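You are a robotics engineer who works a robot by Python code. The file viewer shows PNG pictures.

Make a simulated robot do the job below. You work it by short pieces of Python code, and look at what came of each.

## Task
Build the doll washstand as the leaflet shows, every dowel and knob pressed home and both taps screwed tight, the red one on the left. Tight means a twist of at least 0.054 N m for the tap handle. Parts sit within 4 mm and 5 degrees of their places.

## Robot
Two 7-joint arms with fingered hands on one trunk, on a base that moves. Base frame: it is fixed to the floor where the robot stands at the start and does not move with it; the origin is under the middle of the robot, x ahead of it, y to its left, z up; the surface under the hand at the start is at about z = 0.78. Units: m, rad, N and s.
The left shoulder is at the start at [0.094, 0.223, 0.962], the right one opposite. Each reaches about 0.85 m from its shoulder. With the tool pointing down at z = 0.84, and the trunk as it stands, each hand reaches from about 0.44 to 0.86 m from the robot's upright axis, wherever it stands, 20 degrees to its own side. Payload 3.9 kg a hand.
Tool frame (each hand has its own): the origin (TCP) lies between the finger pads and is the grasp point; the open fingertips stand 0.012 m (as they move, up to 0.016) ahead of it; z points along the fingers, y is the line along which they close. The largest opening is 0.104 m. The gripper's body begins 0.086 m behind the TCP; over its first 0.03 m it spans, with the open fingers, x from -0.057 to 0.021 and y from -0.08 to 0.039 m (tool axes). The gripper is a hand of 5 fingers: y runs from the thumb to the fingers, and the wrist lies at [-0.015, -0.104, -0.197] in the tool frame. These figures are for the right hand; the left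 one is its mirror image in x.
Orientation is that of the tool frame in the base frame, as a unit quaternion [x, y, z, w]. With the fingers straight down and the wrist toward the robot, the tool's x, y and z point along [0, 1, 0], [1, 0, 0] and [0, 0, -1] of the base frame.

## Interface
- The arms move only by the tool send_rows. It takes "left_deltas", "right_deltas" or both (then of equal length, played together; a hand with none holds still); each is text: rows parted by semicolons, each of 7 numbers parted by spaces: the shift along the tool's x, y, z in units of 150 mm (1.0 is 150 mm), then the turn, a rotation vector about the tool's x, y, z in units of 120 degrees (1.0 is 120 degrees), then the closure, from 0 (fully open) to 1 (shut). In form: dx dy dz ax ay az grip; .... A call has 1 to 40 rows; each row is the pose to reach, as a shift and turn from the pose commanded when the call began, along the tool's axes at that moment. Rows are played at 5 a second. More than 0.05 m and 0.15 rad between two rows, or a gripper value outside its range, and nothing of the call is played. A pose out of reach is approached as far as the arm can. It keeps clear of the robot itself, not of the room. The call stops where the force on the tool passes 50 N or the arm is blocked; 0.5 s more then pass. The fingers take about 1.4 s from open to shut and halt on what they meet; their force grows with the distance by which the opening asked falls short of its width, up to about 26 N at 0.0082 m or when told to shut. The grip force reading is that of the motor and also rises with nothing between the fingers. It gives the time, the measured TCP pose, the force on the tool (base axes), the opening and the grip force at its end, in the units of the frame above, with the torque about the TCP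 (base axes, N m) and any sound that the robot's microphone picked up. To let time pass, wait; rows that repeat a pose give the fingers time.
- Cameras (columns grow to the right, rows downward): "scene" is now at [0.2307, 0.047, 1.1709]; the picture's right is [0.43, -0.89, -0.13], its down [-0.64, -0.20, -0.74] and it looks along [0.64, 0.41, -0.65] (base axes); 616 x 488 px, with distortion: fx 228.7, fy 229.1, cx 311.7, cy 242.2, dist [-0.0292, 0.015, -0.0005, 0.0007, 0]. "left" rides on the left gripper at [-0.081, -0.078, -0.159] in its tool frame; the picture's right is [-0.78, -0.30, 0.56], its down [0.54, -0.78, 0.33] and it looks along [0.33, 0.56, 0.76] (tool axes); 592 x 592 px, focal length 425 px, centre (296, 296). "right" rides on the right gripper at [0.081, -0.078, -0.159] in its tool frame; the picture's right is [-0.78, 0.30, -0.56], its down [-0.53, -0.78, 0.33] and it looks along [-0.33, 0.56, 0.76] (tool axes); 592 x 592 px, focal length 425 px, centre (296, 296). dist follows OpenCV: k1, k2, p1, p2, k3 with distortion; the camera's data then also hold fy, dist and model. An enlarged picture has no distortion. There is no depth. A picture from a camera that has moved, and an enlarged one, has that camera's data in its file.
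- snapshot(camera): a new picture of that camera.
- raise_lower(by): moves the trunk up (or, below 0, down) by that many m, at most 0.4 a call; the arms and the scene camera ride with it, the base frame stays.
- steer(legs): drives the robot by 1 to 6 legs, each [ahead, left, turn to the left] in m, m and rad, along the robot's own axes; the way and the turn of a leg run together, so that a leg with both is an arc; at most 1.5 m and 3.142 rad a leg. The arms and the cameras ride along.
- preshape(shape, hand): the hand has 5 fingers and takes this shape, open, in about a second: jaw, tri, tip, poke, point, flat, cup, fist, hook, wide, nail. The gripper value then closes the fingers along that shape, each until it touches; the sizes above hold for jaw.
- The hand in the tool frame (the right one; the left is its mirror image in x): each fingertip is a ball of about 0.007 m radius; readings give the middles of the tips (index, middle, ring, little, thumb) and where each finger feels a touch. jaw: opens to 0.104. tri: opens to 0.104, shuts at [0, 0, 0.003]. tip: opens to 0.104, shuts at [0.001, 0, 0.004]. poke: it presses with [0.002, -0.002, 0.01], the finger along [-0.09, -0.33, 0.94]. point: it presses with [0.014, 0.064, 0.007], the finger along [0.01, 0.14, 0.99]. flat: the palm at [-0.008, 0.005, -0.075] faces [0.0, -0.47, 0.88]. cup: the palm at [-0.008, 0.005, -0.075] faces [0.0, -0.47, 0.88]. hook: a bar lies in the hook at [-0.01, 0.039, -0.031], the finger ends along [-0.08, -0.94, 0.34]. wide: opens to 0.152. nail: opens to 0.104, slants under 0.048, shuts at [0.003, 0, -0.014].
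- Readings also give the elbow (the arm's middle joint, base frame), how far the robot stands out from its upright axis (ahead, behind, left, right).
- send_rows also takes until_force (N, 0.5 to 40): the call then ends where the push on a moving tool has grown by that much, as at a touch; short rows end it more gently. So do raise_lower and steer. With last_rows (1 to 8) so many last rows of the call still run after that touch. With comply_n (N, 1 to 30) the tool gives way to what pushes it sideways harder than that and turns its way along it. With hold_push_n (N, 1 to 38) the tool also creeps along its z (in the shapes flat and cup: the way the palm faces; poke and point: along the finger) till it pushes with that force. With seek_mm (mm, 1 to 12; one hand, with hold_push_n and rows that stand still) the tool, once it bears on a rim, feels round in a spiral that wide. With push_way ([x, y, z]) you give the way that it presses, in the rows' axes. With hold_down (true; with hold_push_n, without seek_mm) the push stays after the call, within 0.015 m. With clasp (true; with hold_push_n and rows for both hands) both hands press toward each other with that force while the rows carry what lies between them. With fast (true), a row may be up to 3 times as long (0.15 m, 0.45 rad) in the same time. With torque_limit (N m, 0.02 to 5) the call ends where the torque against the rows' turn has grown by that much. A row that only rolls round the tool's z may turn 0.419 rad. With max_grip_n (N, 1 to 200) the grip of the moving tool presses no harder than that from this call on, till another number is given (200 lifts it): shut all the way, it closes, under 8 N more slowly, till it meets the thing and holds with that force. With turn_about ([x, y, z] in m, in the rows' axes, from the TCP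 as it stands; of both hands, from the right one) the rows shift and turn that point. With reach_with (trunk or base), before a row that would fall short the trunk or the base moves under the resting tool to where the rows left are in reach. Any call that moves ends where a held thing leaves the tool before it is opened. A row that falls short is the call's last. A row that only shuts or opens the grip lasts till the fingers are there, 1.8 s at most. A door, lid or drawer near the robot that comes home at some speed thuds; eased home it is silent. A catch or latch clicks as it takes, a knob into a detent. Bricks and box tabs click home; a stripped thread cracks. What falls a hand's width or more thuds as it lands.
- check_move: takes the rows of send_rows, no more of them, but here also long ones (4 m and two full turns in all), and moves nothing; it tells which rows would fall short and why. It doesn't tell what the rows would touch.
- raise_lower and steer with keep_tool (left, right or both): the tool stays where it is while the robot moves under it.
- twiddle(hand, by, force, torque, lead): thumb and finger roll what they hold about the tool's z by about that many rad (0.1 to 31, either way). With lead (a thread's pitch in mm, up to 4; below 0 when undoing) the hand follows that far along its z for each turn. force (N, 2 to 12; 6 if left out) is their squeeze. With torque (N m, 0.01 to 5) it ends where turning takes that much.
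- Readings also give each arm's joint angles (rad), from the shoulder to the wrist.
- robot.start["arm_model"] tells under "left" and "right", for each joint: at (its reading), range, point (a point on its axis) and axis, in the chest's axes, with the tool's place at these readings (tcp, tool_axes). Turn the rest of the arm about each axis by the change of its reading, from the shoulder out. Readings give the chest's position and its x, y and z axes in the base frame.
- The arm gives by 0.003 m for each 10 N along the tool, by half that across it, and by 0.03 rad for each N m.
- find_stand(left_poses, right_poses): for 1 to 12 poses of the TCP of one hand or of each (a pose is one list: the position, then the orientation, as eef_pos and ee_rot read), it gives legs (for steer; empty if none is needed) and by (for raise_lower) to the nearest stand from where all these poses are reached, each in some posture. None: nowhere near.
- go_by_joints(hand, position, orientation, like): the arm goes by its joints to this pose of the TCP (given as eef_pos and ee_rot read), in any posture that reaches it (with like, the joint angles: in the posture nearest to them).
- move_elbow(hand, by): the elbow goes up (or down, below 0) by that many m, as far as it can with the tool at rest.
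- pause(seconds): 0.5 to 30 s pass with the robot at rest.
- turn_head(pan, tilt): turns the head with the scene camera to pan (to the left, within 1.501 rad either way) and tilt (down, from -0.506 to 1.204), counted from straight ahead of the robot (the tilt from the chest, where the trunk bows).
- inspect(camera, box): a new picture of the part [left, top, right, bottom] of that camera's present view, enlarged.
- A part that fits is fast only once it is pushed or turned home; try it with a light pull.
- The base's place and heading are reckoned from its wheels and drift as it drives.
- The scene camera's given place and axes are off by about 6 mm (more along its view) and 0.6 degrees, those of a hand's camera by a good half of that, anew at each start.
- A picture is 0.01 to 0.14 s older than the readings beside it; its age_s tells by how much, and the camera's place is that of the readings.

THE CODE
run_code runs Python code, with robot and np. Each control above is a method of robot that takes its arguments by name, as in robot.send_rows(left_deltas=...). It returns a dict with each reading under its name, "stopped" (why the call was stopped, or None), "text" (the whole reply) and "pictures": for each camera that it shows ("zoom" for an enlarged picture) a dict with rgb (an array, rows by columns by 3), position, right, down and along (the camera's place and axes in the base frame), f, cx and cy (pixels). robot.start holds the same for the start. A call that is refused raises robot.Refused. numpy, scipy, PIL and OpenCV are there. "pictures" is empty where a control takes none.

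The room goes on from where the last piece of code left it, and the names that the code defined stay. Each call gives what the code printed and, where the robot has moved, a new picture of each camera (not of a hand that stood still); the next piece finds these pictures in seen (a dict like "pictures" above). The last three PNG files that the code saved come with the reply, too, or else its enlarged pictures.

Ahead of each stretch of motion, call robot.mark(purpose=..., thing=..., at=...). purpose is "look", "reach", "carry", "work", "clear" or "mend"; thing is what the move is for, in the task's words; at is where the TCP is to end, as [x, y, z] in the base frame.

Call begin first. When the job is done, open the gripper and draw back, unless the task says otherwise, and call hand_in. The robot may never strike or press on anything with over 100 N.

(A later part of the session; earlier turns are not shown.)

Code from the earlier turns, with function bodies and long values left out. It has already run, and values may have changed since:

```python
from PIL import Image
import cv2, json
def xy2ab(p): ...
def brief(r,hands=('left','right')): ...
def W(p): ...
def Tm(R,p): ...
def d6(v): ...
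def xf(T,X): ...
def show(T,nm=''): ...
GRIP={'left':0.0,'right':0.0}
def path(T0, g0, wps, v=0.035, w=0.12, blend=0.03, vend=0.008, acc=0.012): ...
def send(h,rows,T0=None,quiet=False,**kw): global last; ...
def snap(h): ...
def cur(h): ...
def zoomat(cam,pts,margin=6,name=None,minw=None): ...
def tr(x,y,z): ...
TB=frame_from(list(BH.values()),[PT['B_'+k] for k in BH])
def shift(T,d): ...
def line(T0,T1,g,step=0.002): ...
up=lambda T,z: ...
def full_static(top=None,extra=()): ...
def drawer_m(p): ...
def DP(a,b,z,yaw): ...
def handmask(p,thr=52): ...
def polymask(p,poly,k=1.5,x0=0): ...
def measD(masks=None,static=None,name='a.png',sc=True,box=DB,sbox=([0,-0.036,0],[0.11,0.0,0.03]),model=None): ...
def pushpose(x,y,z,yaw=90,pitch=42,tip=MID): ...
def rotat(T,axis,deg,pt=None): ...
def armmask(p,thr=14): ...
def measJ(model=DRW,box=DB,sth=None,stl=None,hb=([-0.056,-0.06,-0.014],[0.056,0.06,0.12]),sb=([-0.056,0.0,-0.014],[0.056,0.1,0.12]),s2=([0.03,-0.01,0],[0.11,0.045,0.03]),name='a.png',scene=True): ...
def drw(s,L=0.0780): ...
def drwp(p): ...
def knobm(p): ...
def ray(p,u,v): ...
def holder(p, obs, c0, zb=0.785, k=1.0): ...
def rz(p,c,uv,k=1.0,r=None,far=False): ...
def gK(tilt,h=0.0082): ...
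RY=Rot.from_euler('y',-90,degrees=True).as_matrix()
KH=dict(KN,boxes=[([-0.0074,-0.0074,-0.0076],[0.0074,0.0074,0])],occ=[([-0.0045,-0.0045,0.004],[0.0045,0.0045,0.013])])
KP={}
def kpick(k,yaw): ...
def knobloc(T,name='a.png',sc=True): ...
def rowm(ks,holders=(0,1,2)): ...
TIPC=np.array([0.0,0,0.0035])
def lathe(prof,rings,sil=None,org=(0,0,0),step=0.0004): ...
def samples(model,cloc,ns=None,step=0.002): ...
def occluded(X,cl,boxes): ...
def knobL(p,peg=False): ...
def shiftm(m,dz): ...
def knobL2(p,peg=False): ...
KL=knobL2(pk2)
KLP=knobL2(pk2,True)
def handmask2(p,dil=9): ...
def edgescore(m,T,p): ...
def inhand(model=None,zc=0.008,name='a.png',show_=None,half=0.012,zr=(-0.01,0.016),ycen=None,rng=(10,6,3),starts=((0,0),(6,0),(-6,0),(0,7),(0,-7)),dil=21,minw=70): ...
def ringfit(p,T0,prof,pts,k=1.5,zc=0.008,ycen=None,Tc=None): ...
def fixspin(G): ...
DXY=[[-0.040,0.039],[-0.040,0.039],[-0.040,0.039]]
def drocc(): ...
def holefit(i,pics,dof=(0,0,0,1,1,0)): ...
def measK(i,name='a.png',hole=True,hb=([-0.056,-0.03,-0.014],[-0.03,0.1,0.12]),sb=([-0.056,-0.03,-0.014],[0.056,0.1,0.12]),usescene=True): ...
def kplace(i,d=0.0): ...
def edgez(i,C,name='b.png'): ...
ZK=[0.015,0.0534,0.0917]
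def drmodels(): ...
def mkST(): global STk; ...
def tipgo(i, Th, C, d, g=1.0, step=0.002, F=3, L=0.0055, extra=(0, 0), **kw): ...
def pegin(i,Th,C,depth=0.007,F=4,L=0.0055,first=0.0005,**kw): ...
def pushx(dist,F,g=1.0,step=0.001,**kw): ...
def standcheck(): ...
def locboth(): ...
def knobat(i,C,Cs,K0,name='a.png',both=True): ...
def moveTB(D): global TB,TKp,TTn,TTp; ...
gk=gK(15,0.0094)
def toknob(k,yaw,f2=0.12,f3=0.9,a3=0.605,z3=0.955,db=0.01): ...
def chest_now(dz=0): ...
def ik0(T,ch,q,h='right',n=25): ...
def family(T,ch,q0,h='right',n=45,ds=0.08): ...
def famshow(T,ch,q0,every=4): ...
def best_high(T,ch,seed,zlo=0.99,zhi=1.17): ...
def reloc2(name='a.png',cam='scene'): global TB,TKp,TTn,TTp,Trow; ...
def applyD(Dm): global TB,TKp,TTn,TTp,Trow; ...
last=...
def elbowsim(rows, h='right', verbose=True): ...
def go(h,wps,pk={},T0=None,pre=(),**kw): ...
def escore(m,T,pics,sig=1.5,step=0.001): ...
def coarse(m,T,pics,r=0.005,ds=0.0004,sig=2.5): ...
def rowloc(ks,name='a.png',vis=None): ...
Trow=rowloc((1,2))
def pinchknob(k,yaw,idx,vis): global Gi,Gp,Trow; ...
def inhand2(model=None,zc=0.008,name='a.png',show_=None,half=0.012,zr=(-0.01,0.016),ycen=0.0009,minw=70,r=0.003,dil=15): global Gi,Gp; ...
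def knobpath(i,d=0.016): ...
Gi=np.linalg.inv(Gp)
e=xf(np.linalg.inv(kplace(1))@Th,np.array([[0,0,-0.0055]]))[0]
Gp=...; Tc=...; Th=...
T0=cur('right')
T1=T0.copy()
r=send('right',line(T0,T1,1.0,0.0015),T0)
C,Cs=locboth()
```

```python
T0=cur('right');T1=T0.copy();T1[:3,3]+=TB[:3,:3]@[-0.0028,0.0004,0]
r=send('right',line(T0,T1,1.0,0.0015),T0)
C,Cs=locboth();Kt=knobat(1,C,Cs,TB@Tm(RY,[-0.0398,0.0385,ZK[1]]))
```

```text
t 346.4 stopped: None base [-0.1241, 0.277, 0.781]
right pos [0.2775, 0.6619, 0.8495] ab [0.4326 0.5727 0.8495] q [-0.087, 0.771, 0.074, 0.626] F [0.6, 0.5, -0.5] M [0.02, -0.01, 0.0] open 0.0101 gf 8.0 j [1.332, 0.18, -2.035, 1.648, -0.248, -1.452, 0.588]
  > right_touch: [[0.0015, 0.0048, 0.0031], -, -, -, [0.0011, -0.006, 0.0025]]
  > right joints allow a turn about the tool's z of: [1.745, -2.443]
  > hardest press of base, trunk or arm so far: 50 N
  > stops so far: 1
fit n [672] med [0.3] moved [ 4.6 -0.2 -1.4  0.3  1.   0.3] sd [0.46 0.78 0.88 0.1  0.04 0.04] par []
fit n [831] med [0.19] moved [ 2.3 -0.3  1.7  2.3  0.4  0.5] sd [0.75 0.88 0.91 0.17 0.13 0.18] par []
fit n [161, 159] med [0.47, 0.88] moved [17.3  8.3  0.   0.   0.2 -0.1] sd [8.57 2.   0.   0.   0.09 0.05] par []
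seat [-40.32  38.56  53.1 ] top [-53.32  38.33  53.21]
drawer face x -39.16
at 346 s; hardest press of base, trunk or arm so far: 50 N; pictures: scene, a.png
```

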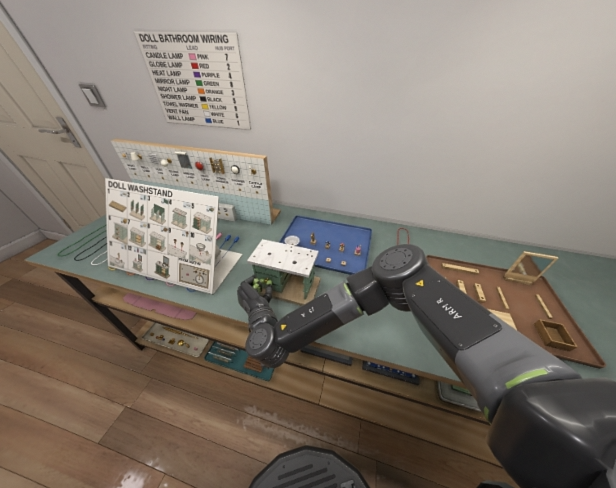

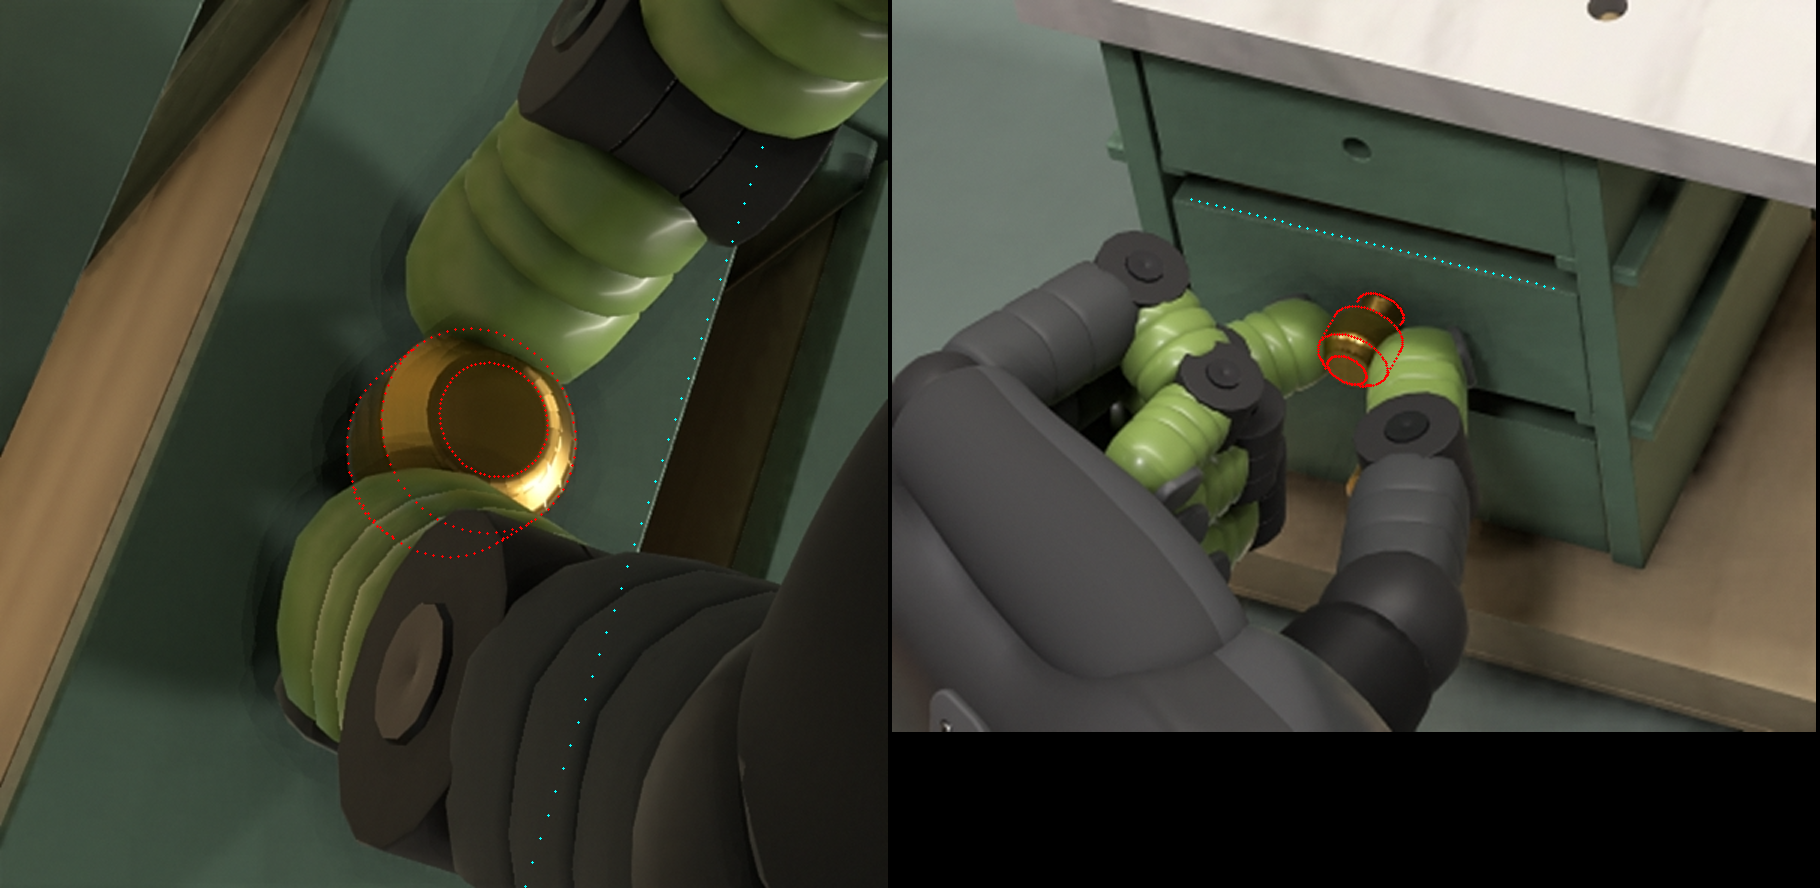

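```python
DXY[1]=[-0.0398,0.0386];mkST()
KP['k1']=Trow@tr(0,0.11,0);KP['k1'][2,3]=0.7928
YAWK=-4
T0,wps=toknob('k1',YAWK,f3=0.85,a3=0.635,db=0.0)
Tg=kpick('k1',YAWK)@gk
wps=[(shift(T0,[-0.022,0,0.004]),0.8,0.012)]+wps[1:3]+[(shift(Tg,[0.004,0,0.045]),0.77,0.028)]
robot.mark(purpose='reach',thing='third knob',at=list(map(float,Tg[:3,3])))
pk=dict(v=0.033,w=0.13,blend=0.012,acc=0.009)
for T,g in path(T0,0.8,wps,**pk)[:7]: print((xf(np.linalg.inv(TB),T[None,:3,3])[0]*1000).round(0),end=' ')
r=go('right',wps,pk=pk,pre=[(T0,0.8)])
zs=zoomat('scene',[W([0.5,0.42,0.92]),W([0.72,0.55,0.8]),W([0.55,0.5,0.98]),W([0.63,0.42,0.78])],name='s.png')
```

```text
[-63.  39.  57.] [-72.  39.  62.] [-75.  37.  75.] [-77.  34. 100.] [-79.  31. 131.] [-74.  26. 152.] [-56.  20. 153.] elbow z 1.05 1.05 1.06 1.08 1.07 1.06 1.06 1.06 1.06 1.06 1.04 1.02 1.01 | least margin 0.33 j6
t 352.7 stopped: None base [-0.1241, 0.277, 0.781]
right pos [0.4982, 0.6208, 0.8501] ab [0.6363 0.4782 0.8501] q [0.64, 0.757, 0.085, -0.099] F [0.0, 0.3, 0.3] M [-0.01, 0.0, 0.02] open 0.0248 gf 0.1 j [1.117, 0.4, -0.979, 1.157, 0.456, -1.246, 1.337]
  > right joints allow a turn about the tool's z of: [0.873, -1.745]
  > hardest press of base, trunk or arm so far: 50 N
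  > stops so far: 1
   rows 24 err mm [-0.5  0.1  0.8] mrad [ 0. -2. -3.]
elbow [0.3808 0.1578 1.0099]
at 353 s; hardest press of base, trunk or arm so far: 50 N; pictures: scene, right, s.png
```

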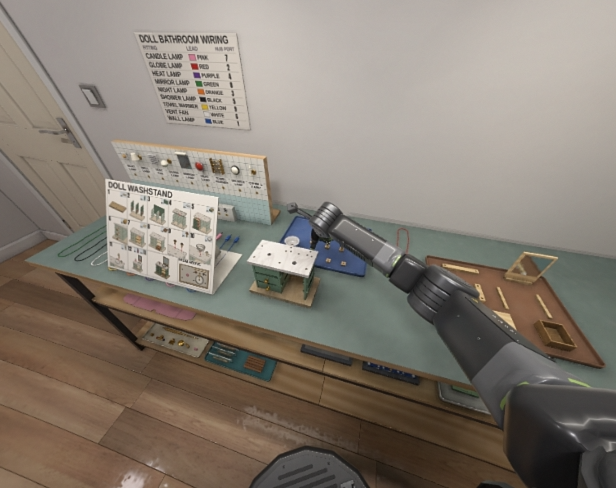

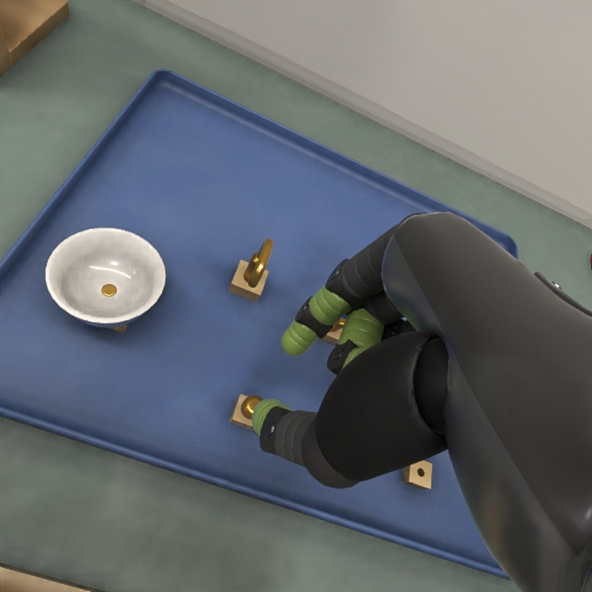

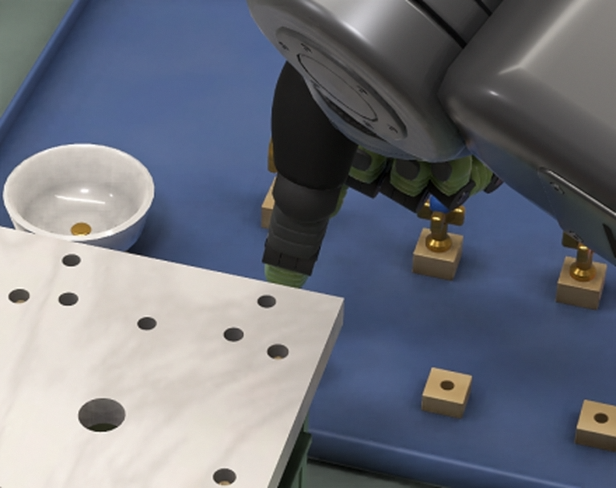

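```python
import inspect as _i
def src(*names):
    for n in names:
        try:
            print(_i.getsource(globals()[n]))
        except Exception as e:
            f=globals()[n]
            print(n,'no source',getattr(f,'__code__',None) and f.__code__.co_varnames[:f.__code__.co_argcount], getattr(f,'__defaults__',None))
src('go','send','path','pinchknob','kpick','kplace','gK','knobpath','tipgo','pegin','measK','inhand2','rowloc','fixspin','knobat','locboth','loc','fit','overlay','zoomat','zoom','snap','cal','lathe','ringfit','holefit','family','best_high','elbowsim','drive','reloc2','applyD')
print(brief(last) if callable(brief) else brief)
print(last.keys())
```

```text
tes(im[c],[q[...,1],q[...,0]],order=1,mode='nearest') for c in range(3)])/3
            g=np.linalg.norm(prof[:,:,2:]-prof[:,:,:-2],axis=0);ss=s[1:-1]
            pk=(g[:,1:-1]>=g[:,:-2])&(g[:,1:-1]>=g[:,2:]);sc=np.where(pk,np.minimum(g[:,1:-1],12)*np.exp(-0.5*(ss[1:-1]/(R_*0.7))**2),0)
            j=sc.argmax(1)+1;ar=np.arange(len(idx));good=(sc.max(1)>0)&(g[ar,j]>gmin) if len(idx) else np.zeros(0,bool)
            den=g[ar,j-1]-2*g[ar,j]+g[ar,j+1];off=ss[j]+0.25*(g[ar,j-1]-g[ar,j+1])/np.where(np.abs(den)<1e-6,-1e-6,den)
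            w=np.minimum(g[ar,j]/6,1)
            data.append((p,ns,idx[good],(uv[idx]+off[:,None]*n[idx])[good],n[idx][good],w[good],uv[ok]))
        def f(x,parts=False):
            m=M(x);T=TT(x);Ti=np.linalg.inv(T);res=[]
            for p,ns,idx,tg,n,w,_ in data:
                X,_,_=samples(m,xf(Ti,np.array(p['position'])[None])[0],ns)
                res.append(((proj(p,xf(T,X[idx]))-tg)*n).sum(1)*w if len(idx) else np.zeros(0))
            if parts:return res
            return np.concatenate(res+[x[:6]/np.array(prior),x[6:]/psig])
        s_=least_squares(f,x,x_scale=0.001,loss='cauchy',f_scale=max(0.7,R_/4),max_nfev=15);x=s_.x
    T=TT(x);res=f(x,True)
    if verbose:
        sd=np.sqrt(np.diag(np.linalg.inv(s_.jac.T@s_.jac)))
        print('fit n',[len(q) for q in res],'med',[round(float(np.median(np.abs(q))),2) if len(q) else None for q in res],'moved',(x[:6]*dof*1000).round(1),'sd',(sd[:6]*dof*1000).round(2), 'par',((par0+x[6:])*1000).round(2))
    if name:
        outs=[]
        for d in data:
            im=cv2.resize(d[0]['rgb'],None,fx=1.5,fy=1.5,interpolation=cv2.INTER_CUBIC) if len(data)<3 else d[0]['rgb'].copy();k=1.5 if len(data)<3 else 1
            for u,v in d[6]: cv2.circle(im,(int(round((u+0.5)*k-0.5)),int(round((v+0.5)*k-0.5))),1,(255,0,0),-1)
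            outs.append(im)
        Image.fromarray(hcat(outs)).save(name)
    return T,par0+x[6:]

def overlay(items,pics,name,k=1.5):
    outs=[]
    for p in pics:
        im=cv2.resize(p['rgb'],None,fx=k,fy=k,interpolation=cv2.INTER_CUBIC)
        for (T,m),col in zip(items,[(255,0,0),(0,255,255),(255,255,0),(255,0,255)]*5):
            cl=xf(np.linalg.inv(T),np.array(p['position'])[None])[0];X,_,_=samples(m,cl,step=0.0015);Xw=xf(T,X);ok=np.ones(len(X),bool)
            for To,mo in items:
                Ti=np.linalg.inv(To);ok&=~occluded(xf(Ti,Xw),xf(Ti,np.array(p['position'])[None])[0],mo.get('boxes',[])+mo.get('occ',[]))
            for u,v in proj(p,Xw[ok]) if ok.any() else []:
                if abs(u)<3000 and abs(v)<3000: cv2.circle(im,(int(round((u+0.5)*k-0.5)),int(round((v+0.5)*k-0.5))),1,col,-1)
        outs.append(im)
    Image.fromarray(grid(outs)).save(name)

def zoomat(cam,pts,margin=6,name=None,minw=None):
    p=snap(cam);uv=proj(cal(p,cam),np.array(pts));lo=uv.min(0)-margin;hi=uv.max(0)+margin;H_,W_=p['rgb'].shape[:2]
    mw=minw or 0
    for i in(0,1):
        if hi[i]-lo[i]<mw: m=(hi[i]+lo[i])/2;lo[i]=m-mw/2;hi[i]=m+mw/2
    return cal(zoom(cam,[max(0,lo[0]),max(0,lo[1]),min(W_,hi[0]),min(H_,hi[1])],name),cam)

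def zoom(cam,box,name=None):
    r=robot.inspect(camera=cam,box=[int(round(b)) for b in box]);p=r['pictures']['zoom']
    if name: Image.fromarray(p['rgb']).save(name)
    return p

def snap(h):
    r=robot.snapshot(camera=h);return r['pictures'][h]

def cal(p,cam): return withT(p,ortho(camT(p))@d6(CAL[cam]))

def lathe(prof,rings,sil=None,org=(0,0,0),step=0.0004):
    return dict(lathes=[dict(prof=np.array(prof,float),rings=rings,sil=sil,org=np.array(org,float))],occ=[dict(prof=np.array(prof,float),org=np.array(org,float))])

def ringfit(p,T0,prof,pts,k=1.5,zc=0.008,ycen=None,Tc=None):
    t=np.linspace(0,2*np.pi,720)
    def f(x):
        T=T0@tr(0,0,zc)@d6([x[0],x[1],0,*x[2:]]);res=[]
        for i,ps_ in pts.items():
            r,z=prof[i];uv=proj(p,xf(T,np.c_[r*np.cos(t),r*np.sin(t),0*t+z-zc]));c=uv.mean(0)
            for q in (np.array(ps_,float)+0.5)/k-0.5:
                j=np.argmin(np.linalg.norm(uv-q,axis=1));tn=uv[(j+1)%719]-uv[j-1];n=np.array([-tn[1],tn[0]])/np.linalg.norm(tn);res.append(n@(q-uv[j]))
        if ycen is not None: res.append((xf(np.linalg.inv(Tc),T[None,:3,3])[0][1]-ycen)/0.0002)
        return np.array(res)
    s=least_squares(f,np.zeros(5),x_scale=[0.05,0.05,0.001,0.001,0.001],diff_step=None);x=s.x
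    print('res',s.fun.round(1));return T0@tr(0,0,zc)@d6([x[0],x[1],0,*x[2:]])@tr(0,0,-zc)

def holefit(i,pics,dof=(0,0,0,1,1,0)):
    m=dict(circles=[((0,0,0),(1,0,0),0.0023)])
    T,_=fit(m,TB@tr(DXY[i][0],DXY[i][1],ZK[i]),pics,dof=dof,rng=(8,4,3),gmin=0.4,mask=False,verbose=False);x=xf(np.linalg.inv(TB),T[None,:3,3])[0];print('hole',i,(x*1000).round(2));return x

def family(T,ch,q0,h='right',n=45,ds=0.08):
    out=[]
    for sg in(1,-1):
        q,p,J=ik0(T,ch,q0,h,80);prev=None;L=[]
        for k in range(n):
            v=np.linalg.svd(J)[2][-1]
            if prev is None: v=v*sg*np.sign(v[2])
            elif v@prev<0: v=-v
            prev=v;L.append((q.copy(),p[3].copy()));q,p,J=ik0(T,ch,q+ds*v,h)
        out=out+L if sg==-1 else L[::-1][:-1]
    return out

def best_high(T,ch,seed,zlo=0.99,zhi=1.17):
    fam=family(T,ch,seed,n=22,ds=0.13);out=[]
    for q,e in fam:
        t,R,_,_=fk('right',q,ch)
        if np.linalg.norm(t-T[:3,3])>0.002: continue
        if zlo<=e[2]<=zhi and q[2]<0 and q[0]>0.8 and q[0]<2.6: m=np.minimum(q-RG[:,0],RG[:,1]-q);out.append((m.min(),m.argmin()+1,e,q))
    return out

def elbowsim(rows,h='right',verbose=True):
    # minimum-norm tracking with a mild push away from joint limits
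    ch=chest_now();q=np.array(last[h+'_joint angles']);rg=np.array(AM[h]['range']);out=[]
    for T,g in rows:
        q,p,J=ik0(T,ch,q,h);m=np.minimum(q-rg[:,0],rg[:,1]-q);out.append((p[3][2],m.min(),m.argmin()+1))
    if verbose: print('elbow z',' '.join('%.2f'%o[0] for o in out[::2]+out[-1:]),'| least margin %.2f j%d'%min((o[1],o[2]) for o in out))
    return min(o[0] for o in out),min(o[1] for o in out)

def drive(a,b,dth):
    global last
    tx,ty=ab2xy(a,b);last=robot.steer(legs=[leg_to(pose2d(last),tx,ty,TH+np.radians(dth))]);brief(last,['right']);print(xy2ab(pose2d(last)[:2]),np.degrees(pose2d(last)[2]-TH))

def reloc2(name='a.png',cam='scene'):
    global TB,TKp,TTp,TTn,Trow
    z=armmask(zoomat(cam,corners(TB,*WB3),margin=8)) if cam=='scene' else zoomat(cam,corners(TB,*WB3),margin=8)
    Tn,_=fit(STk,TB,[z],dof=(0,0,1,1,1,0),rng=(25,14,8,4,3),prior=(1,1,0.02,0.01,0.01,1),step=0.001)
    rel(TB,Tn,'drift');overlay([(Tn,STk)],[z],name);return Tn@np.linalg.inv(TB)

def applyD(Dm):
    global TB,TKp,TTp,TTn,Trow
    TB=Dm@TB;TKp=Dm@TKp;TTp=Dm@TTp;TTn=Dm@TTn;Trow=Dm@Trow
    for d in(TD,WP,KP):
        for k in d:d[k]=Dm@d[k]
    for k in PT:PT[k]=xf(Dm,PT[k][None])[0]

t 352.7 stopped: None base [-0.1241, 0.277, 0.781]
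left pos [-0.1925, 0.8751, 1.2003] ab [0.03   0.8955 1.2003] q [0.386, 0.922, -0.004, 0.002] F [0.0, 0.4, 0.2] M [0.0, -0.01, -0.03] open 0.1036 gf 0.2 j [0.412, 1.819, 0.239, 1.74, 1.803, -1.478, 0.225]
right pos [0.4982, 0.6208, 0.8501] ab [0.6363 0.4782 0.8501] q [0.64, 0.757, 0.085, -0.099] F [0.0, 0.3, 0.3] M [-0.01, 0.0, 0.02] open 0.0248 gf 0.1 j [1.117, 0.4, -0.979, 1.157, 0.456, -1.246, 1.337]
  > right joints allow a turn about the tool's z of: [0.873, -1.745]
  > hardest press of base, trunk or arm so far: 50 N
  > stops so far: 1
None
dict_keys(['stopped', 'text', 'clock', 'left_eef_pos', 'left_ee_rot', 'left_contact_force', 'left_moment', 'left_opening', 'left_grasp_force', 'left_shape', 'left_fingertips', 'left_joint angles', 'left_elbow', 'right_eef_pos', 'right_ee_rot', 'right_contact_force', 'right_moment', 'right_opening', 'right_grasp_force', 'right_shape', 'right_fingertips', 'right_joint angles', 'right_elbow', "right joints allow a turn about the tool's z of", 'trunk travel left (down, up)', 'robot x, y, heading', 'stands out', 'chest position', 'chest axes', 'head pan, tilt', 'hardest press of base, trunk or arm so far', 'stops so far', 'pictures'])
at 353 s; hardest press of base, trunk or arm so far: 50 N; pictures: none, as the robot has not moved
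```

```python
ps=snap('scene');pr_=snap('right')
Image.fromarray(cv2.resize(ps['rgb'],None,fx=2,fy=2,interpolation=cv2.INTER_CUBIC)).save('a.png')
Image.fromarray(cv2.resize(pr_['rgb'],None,fx=1.6,fy=1.6,interpolation=cv2.INTER_CUBIC)).save('b.png')
Tg=kpick('k1',YAWK)@gk;show(Tg,'Tg');show(cur('right'),'cur');show(KP['k1'],'k1');print(GRIP,DXY,ZK)
print(KL);print(KLP['lathes'][0]['prof']);print(KH)
```

```text
Tg ab [0.6338 0.4792 0.8056] rpy [-180.    -15.     85.07]
cur ab [0.6373 0.4793 0.8513] rpy [179.96 -14.86  85.25]
k1 ab [0.6339 0.4801 0.7928] rpy [ 0.    0.   -0.93]
{'left': 0.0, 'right': 0.77} [[-0.0383, 0.0392], [-0.0398, 0.0386], [-0.0397, 0.0381]] [0.015, 0.0531, 0.0915]
{'lathes': [{'prof': array([[0.004 , 0.    ],
       [0.004 , 0.001 ],
       [0.003 , 0.0015],
       [0.003 , 0.003 ],
       [0.0044, 0.0032],
       [0.006 , 0.0048],
       [0.006 , 0.0107],
       [0.004 , 0.0128],
       [0.0033, 0.013 ]]), 'rings': [5, 6, 8], 'sil': [5, 6], 'org': array([0., 0., 0.])}], 'occ': [{'prof': array([[0.004 , 0.    ],
       [0.004 , 0.001 ],
       [0.003 , 0.0015],
       [0.003 , 0.003 ],
       [0.0044, 0.0032],
       [0.006 , 0.0048],
       [0.006 , 0.0107],
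       [0.004 , 0.0128],
       [0.0033, 0.013 ]]), 'org': array([0., 0., 0.])}]}
[[ 0.002  -0.0055]
 [ 0.002  -0.    ]
 [ 0.004   0.    ]
 [ 0.004   0.001 ]
 [ 0.003   0.0015]
 [ 0.003   0.003 ]
 [ 0.0044  0.0032]
 [ 0.006   0.0048]
 [ 0.006   0.0107]
 [ 0.004   0.0128]
 [ 0.0033  0.013 ]]
{'cyls': [([0, 0, 0.0052], [0, 0, 0.0102], 0.006)], 'circles': [((0, 0, 0.0134), (0, 0, 1), 0.0037)], 'boxes': [([-0.0074, -0.0074, -0.0076], [0.0074, 0.0074, 0])], 'occ': [([-0.0045, -0.0045, 0.004], [0.0045, 0.0045, 0.013])]}
at 353 s; hardest press of base, trunk or arm so far: 50 N; pictures: a.png, b.png
```

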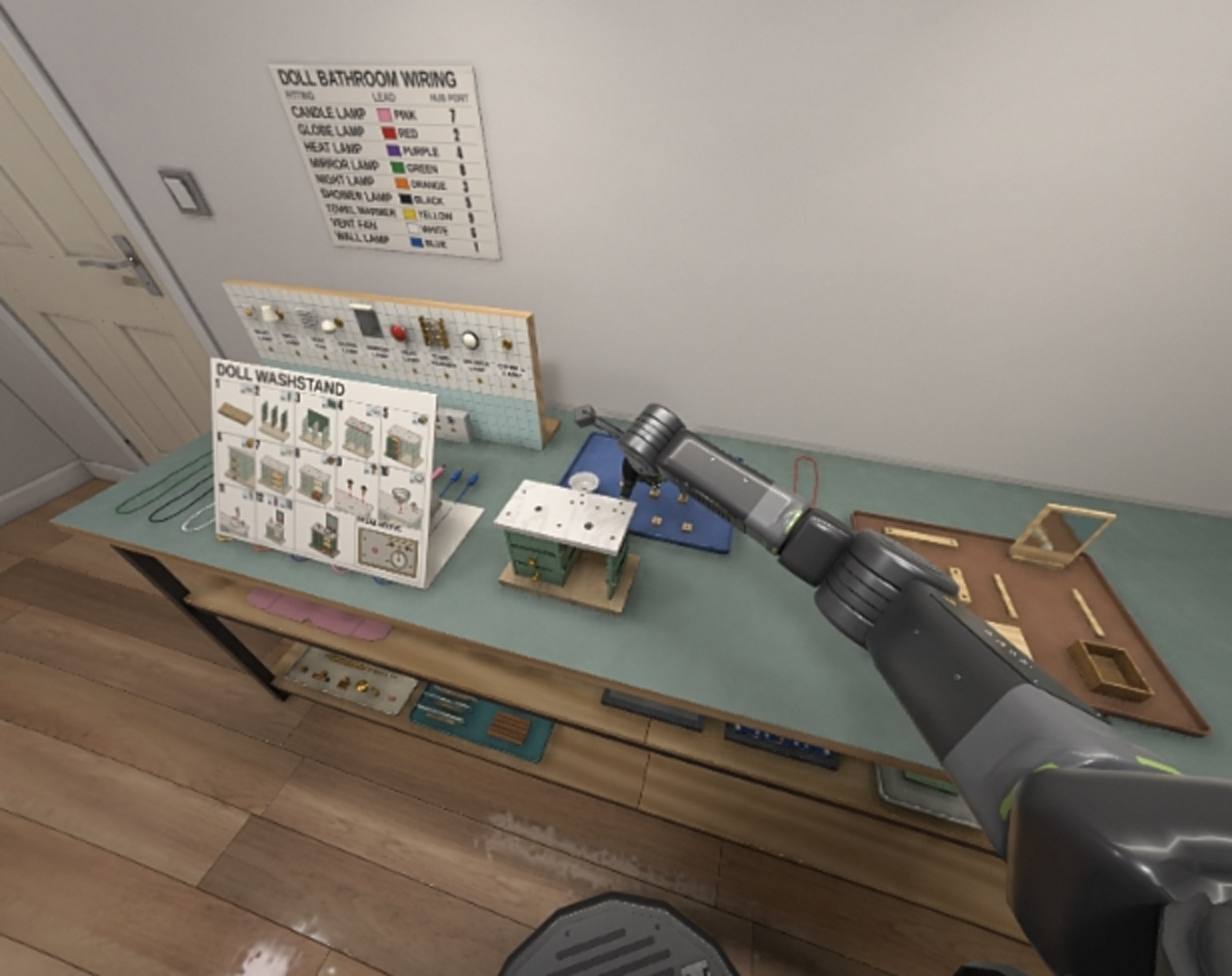

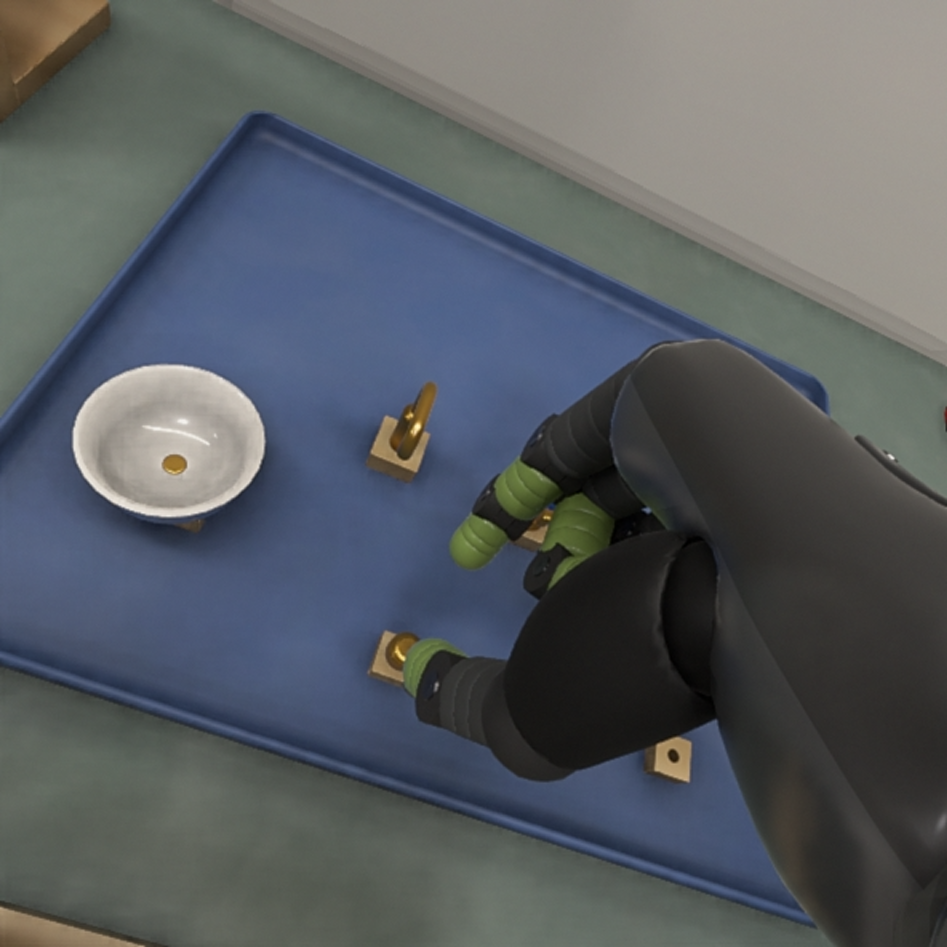

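```python
robot.mark(purpose='reach',thing='third knob',at=list(map(float,Tg[:3,3])))
r=go('right',[(up(Tg,0.009),0.77,0.012)],until_force=3)
Trow=rowloc((2,));KP['k1']=Trow@tr(0,0.11,0);show(KP['k1'],'k1')
e=xf(np.linalg.inv(kpick('k1',YAWK))@cur('right'),TIPC[None])[0];print('ball mid',(e*1000).round(2))
```

```text
elbow z 1.01 1.00 1.00 | least margin 0.78 j6
t 354.5 stopped: None base [-0.1241, 0.277, 0.781]
right pos [0.4943, 0.6198, 0.8134] ab [0.6323 0.4782 0.8134] q [0.64, 0.757, 0.085, -0.098] F [0.2, -0.1, 0.8] M [0.01, -0.01, -0.02] open 0.0248 gf 0.1 j [1.061, 0.384, -0.988, 1.122, 0.412, -1.18, 1.361]
  > right joints allow a turn about the tool's z of: [0.873, -1.745]
  > hardest press of base, trunk or arm so far: 50 N
  > stops so far: 1
   rows 4 err mm [-0.9 -1.6 -1. ] mrad [-2. -3. -3.]
elbow [0.3703 0.1631 0.9957]
coarse [-0.6 -0.2]
fit n [161] med [0.44] moved [ 0.   0.   0.   0.  -0.1  0. ] sd [0.   0.   0.   0.02 0.01 0.  ] par []
 ab [0.6315 0.3699 0.7933] rpy [ 0.    0.   -0.93]
k1 ab [0.6333 0.4799 0.7933] rpy [ 0.    0.   -0.93]
ball mid [ 1.35 -0.16 16.88]
at 355 s; hardest press of base, trunk or arm so far: 50 N; pictures: scene, right, a.png
```

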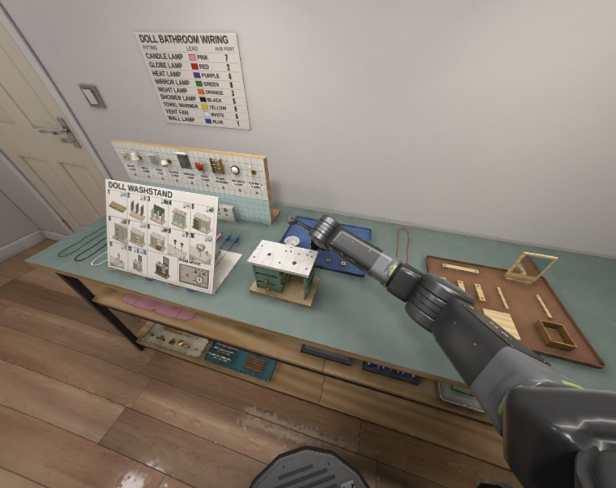

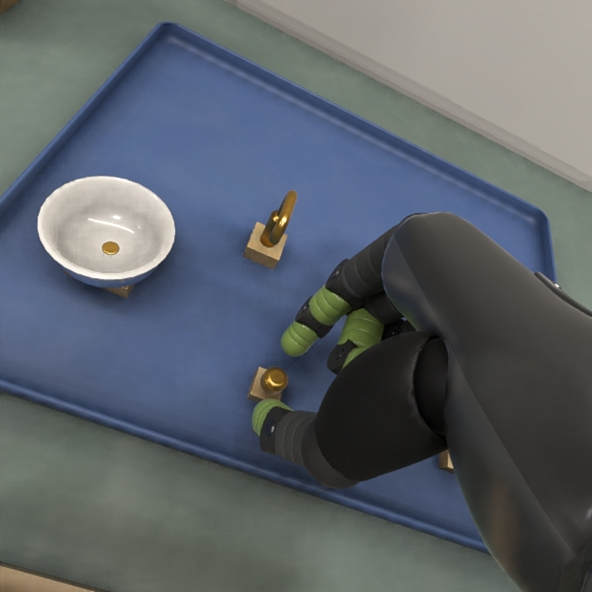

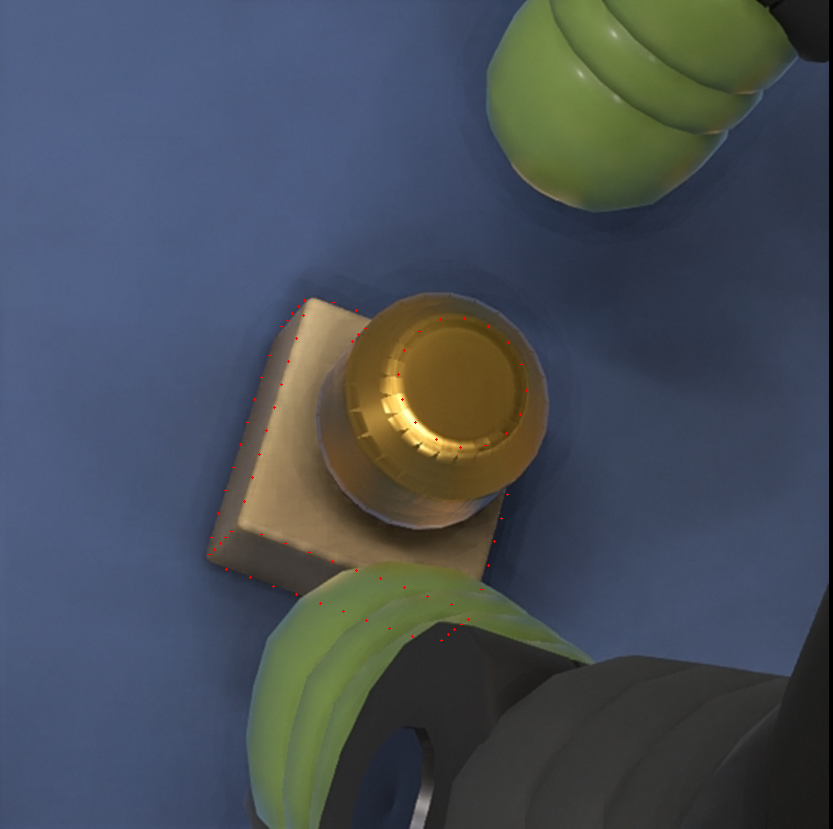

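```python
pinchknob('k1',YAWK,2,(2,))
```

```text
t 355.7 stopped: None base [-0.1241, 0.277, 0.781]
right pos [0.4948, 0.6201, 0.8061] ab [0.6328 0.4784 0.8061] q [0.64, 0.757, 0.085, -0.098] F [0.0, -0.8, 0.3] M [-0.03, -0.01, 0.0] open 0.0212 gf 0.2 j [1.056, 0.375, -0.991, 1.105, 0.405, -1.166, 1.363]
  > right joints allow a turn about the tool's z of: [0.873, -0.873]
  > hardest press of base, trunk or arm so far: 50 N
  > stops so far: 1
coarse [0.6 1. ]
fit n [135] med [0.48] moved [ 0.   0.   0.  -0.4  0.2  0. ] sd [0.   0.   0.   0.04 0.01 0.  ] par []
 ab [0.6316 0.371  0.7933] rpy [ 0.    0.   -0.93]
ball mid [ 0.62 -0.41  9.71]
t 357.4 stopped: None base [-0.1241, 0.277, 0.781]
right pos [0.4937, 0.6225, 0.8056] ab [0.6324 0.481  0.8056] q [0.64, 0.757, 0.085, -0.098] F [-0.5, 0.0, -0.9] M [0.01, -0.01, 0.0] open 0.0099 gf 8.0 j [1.054, 0.374, -0.991, 1.103, 0.403, -1.164, 1.365]
  > left_mean force: [0.37, -0.09, 0.15]
  > right_mean force: [0.32, 0.05, 0.03]
  > right_touch: [[-0.002, 0.0058, 0.0044], -, -, -, [-0.001, -0.0057, 0.0027]]
  > right joints allow a turn about the tool's z of: [0.873, -0.873]
  > hardest press of base, trunk or arm so far: 50 N
  > stops so far: 1
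[[0.0009, 0.0105, 0.0047], [-0.0079, -0.0028, -0.0533], [-0.0257, -0.0069, -0.0626], [-0.0368, -0.0071, -0.0679], [-0.0004, -0.011, 0.0035]]
at 357 s; hardest press of base, trunk or arm so far: 50 N; pictures: scene, right, b.png
```

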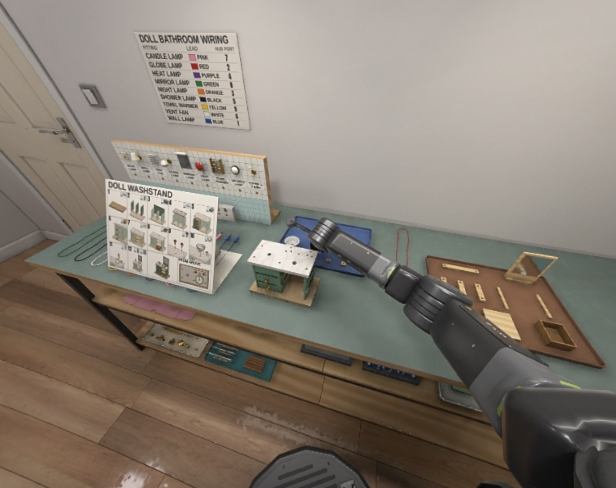

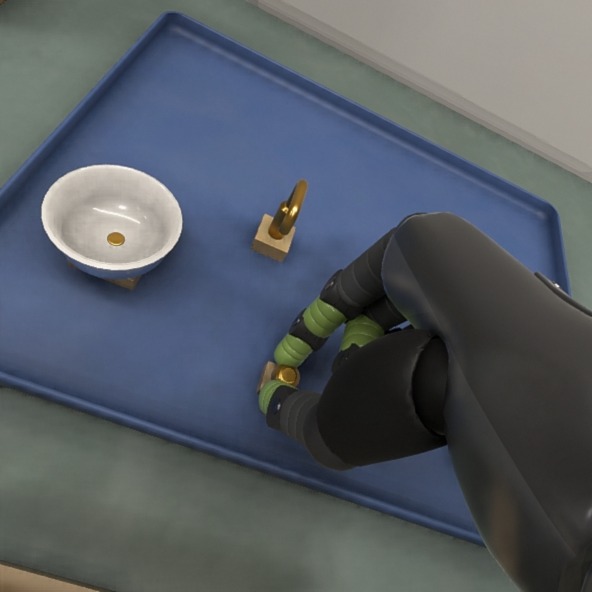

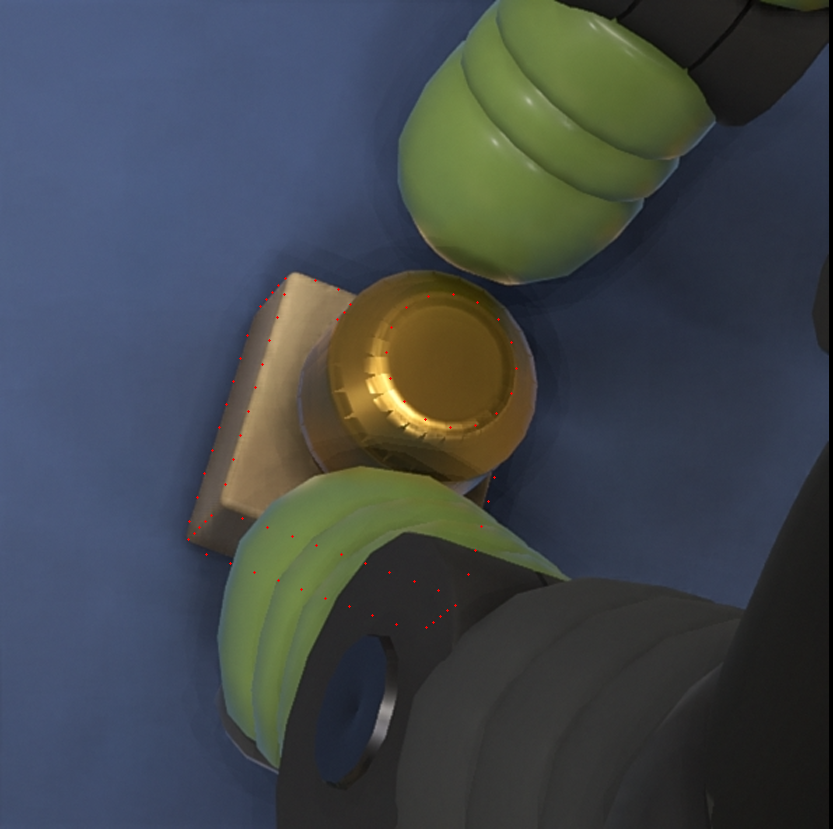

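```python
Gp=np.linalg.inv(tr(0,-0.0008,0)@gk)
G_=fixspin(inhand2(ycen=0.0003))
print('nominal centre',(xf(Gp,np.array([[0,0,0.008]]))[0]*1000).round(2))
r=robot.snapshot(camera='right');print(r['text'][:1500])
```

```text
coarse [ 1.6 -0.6]
fit n [128] med [0.37] moved [43.5 23.   0.  -0.1  0.1  0.1] sd [7.35 5.02 0.   0.06 0.15 0.29] par []
centre in tool [-1.77  0.3   4.31] axis tilt x,y deg [13.7 -2.6]
nominal centre [-0.36  0.8   4.85]
taken
at 357 s; hardest press of base, trunk or arm so far: 50 N; pictures: a.png
```

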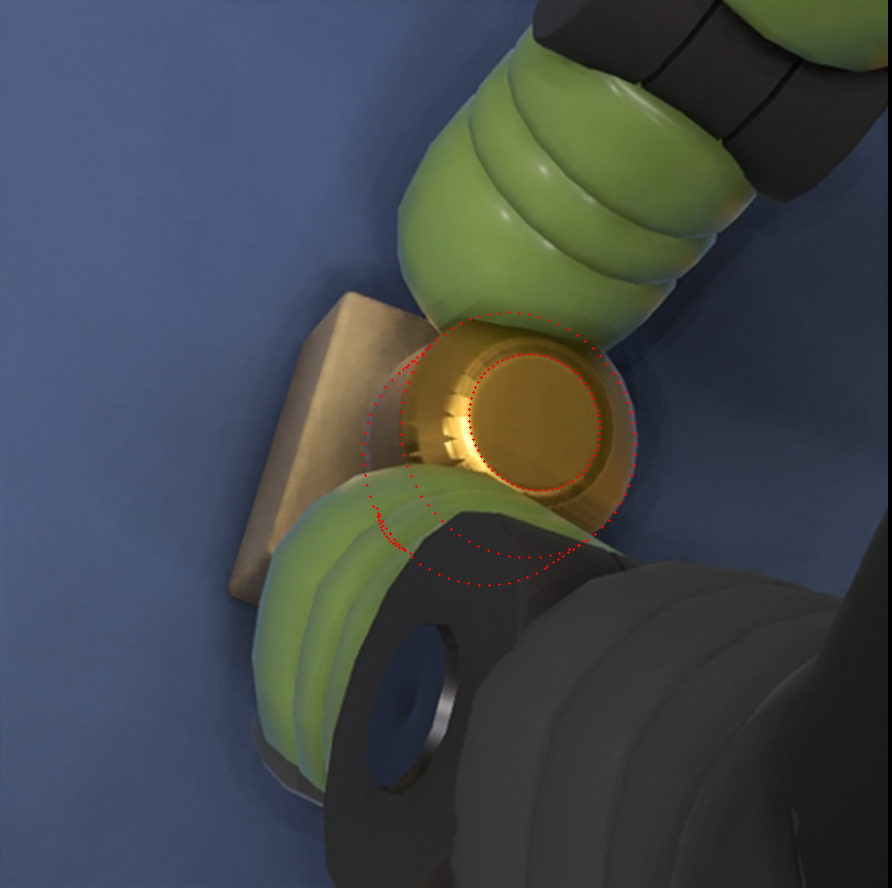

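```python
T0=cur('right');Gp=G_;Gi=np.linalg.inv(Gp)
robot.mark(purpose='carry',thing='third knob',at=list(map(float,(kplace(2,0.016)@Gi)[:3,3])))
r=go('right',[(up(T0,0.008),1.0,0.004),(up(T0,0.04),1.0,0.012)],T0=T0,pk=dict(vend=0.004,blend=0))
Gp=fixspin(inhand2(ycen=0.0003));Gi=np.linalg.inv(Gp)
T0,wps=knobpath(2);rows=path(T0,1.0,wps,v=0.032,w=0.125,blend=0.02,acc=0.008);print(len(rows));elbowsim(rows)
for w_ in wps: show(w_[0])
```

```text
elbow z 1.00 1.00 1.01 1.01 | least margin 0.75 j6
t 358.9 stopped: None base [-0.1241, 0.277, 0.781]
right pos [0.4952, 0.6222, 0.8462] ab [0.6337 0.4803 0.8462] q [0.64, 0.757, 0.085, -0.098] F [-0.3, -1.0, -0.8] M [-0.01, -0.03, 0.04] open 0.0099 gf 8.4 j [1.096, 0.391, -0.962, 1.166, 0.431, -1.253, 1.339]
  > right_touch: [[-0.0011, 0.0058, 0.0043], -, -, -, [-0.0005, -0.0067, 0.0031]]
  > right joints allow a turn about the tool's z of: [0.873, -1.745]
  > hardest press of base, trunk or arm so far: 50 N
  > stops so far: 1
   rows 5 err mm [ 1.2  1.3 -1.5] mrad [-2. -2. -1.]
elbow [0.3763 0.1584 1.0073]
coarse [0. 0.]
fit n [127] med [0.32] moved [24.  -5.4  0.   0.2  0.4 -0.7] sd [12.27  6.63  0.    0.12  0.23  0.48] par []
centre in tool [-1.67  0.3   4.01] axis tilt x,y deg [14. -4.]
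23
elbow z 1.01 1.03 1.05 1.05 1.05 1.06 1.06 1.07 1.08 1.08 1.07 1.07 1.07 | least margin 0.25 j6
 ab [0.62  0.491 0.95 ] rpy [172.11  -5.78  94.91]
 ab [0.3968 0.5644 0.9541] rpy [158.88  62.96 144.84]
 ab [0.4009 0.5721 0.899 ] rpy [180.    76.01 175.13]
 ab [0.4169 0.5721 0.887 ] rpy [180.    76.01 175.13]
at 359 s; hardest press of base, trunk or arm so far: 50 N; pictures: scene, right, a.png
```

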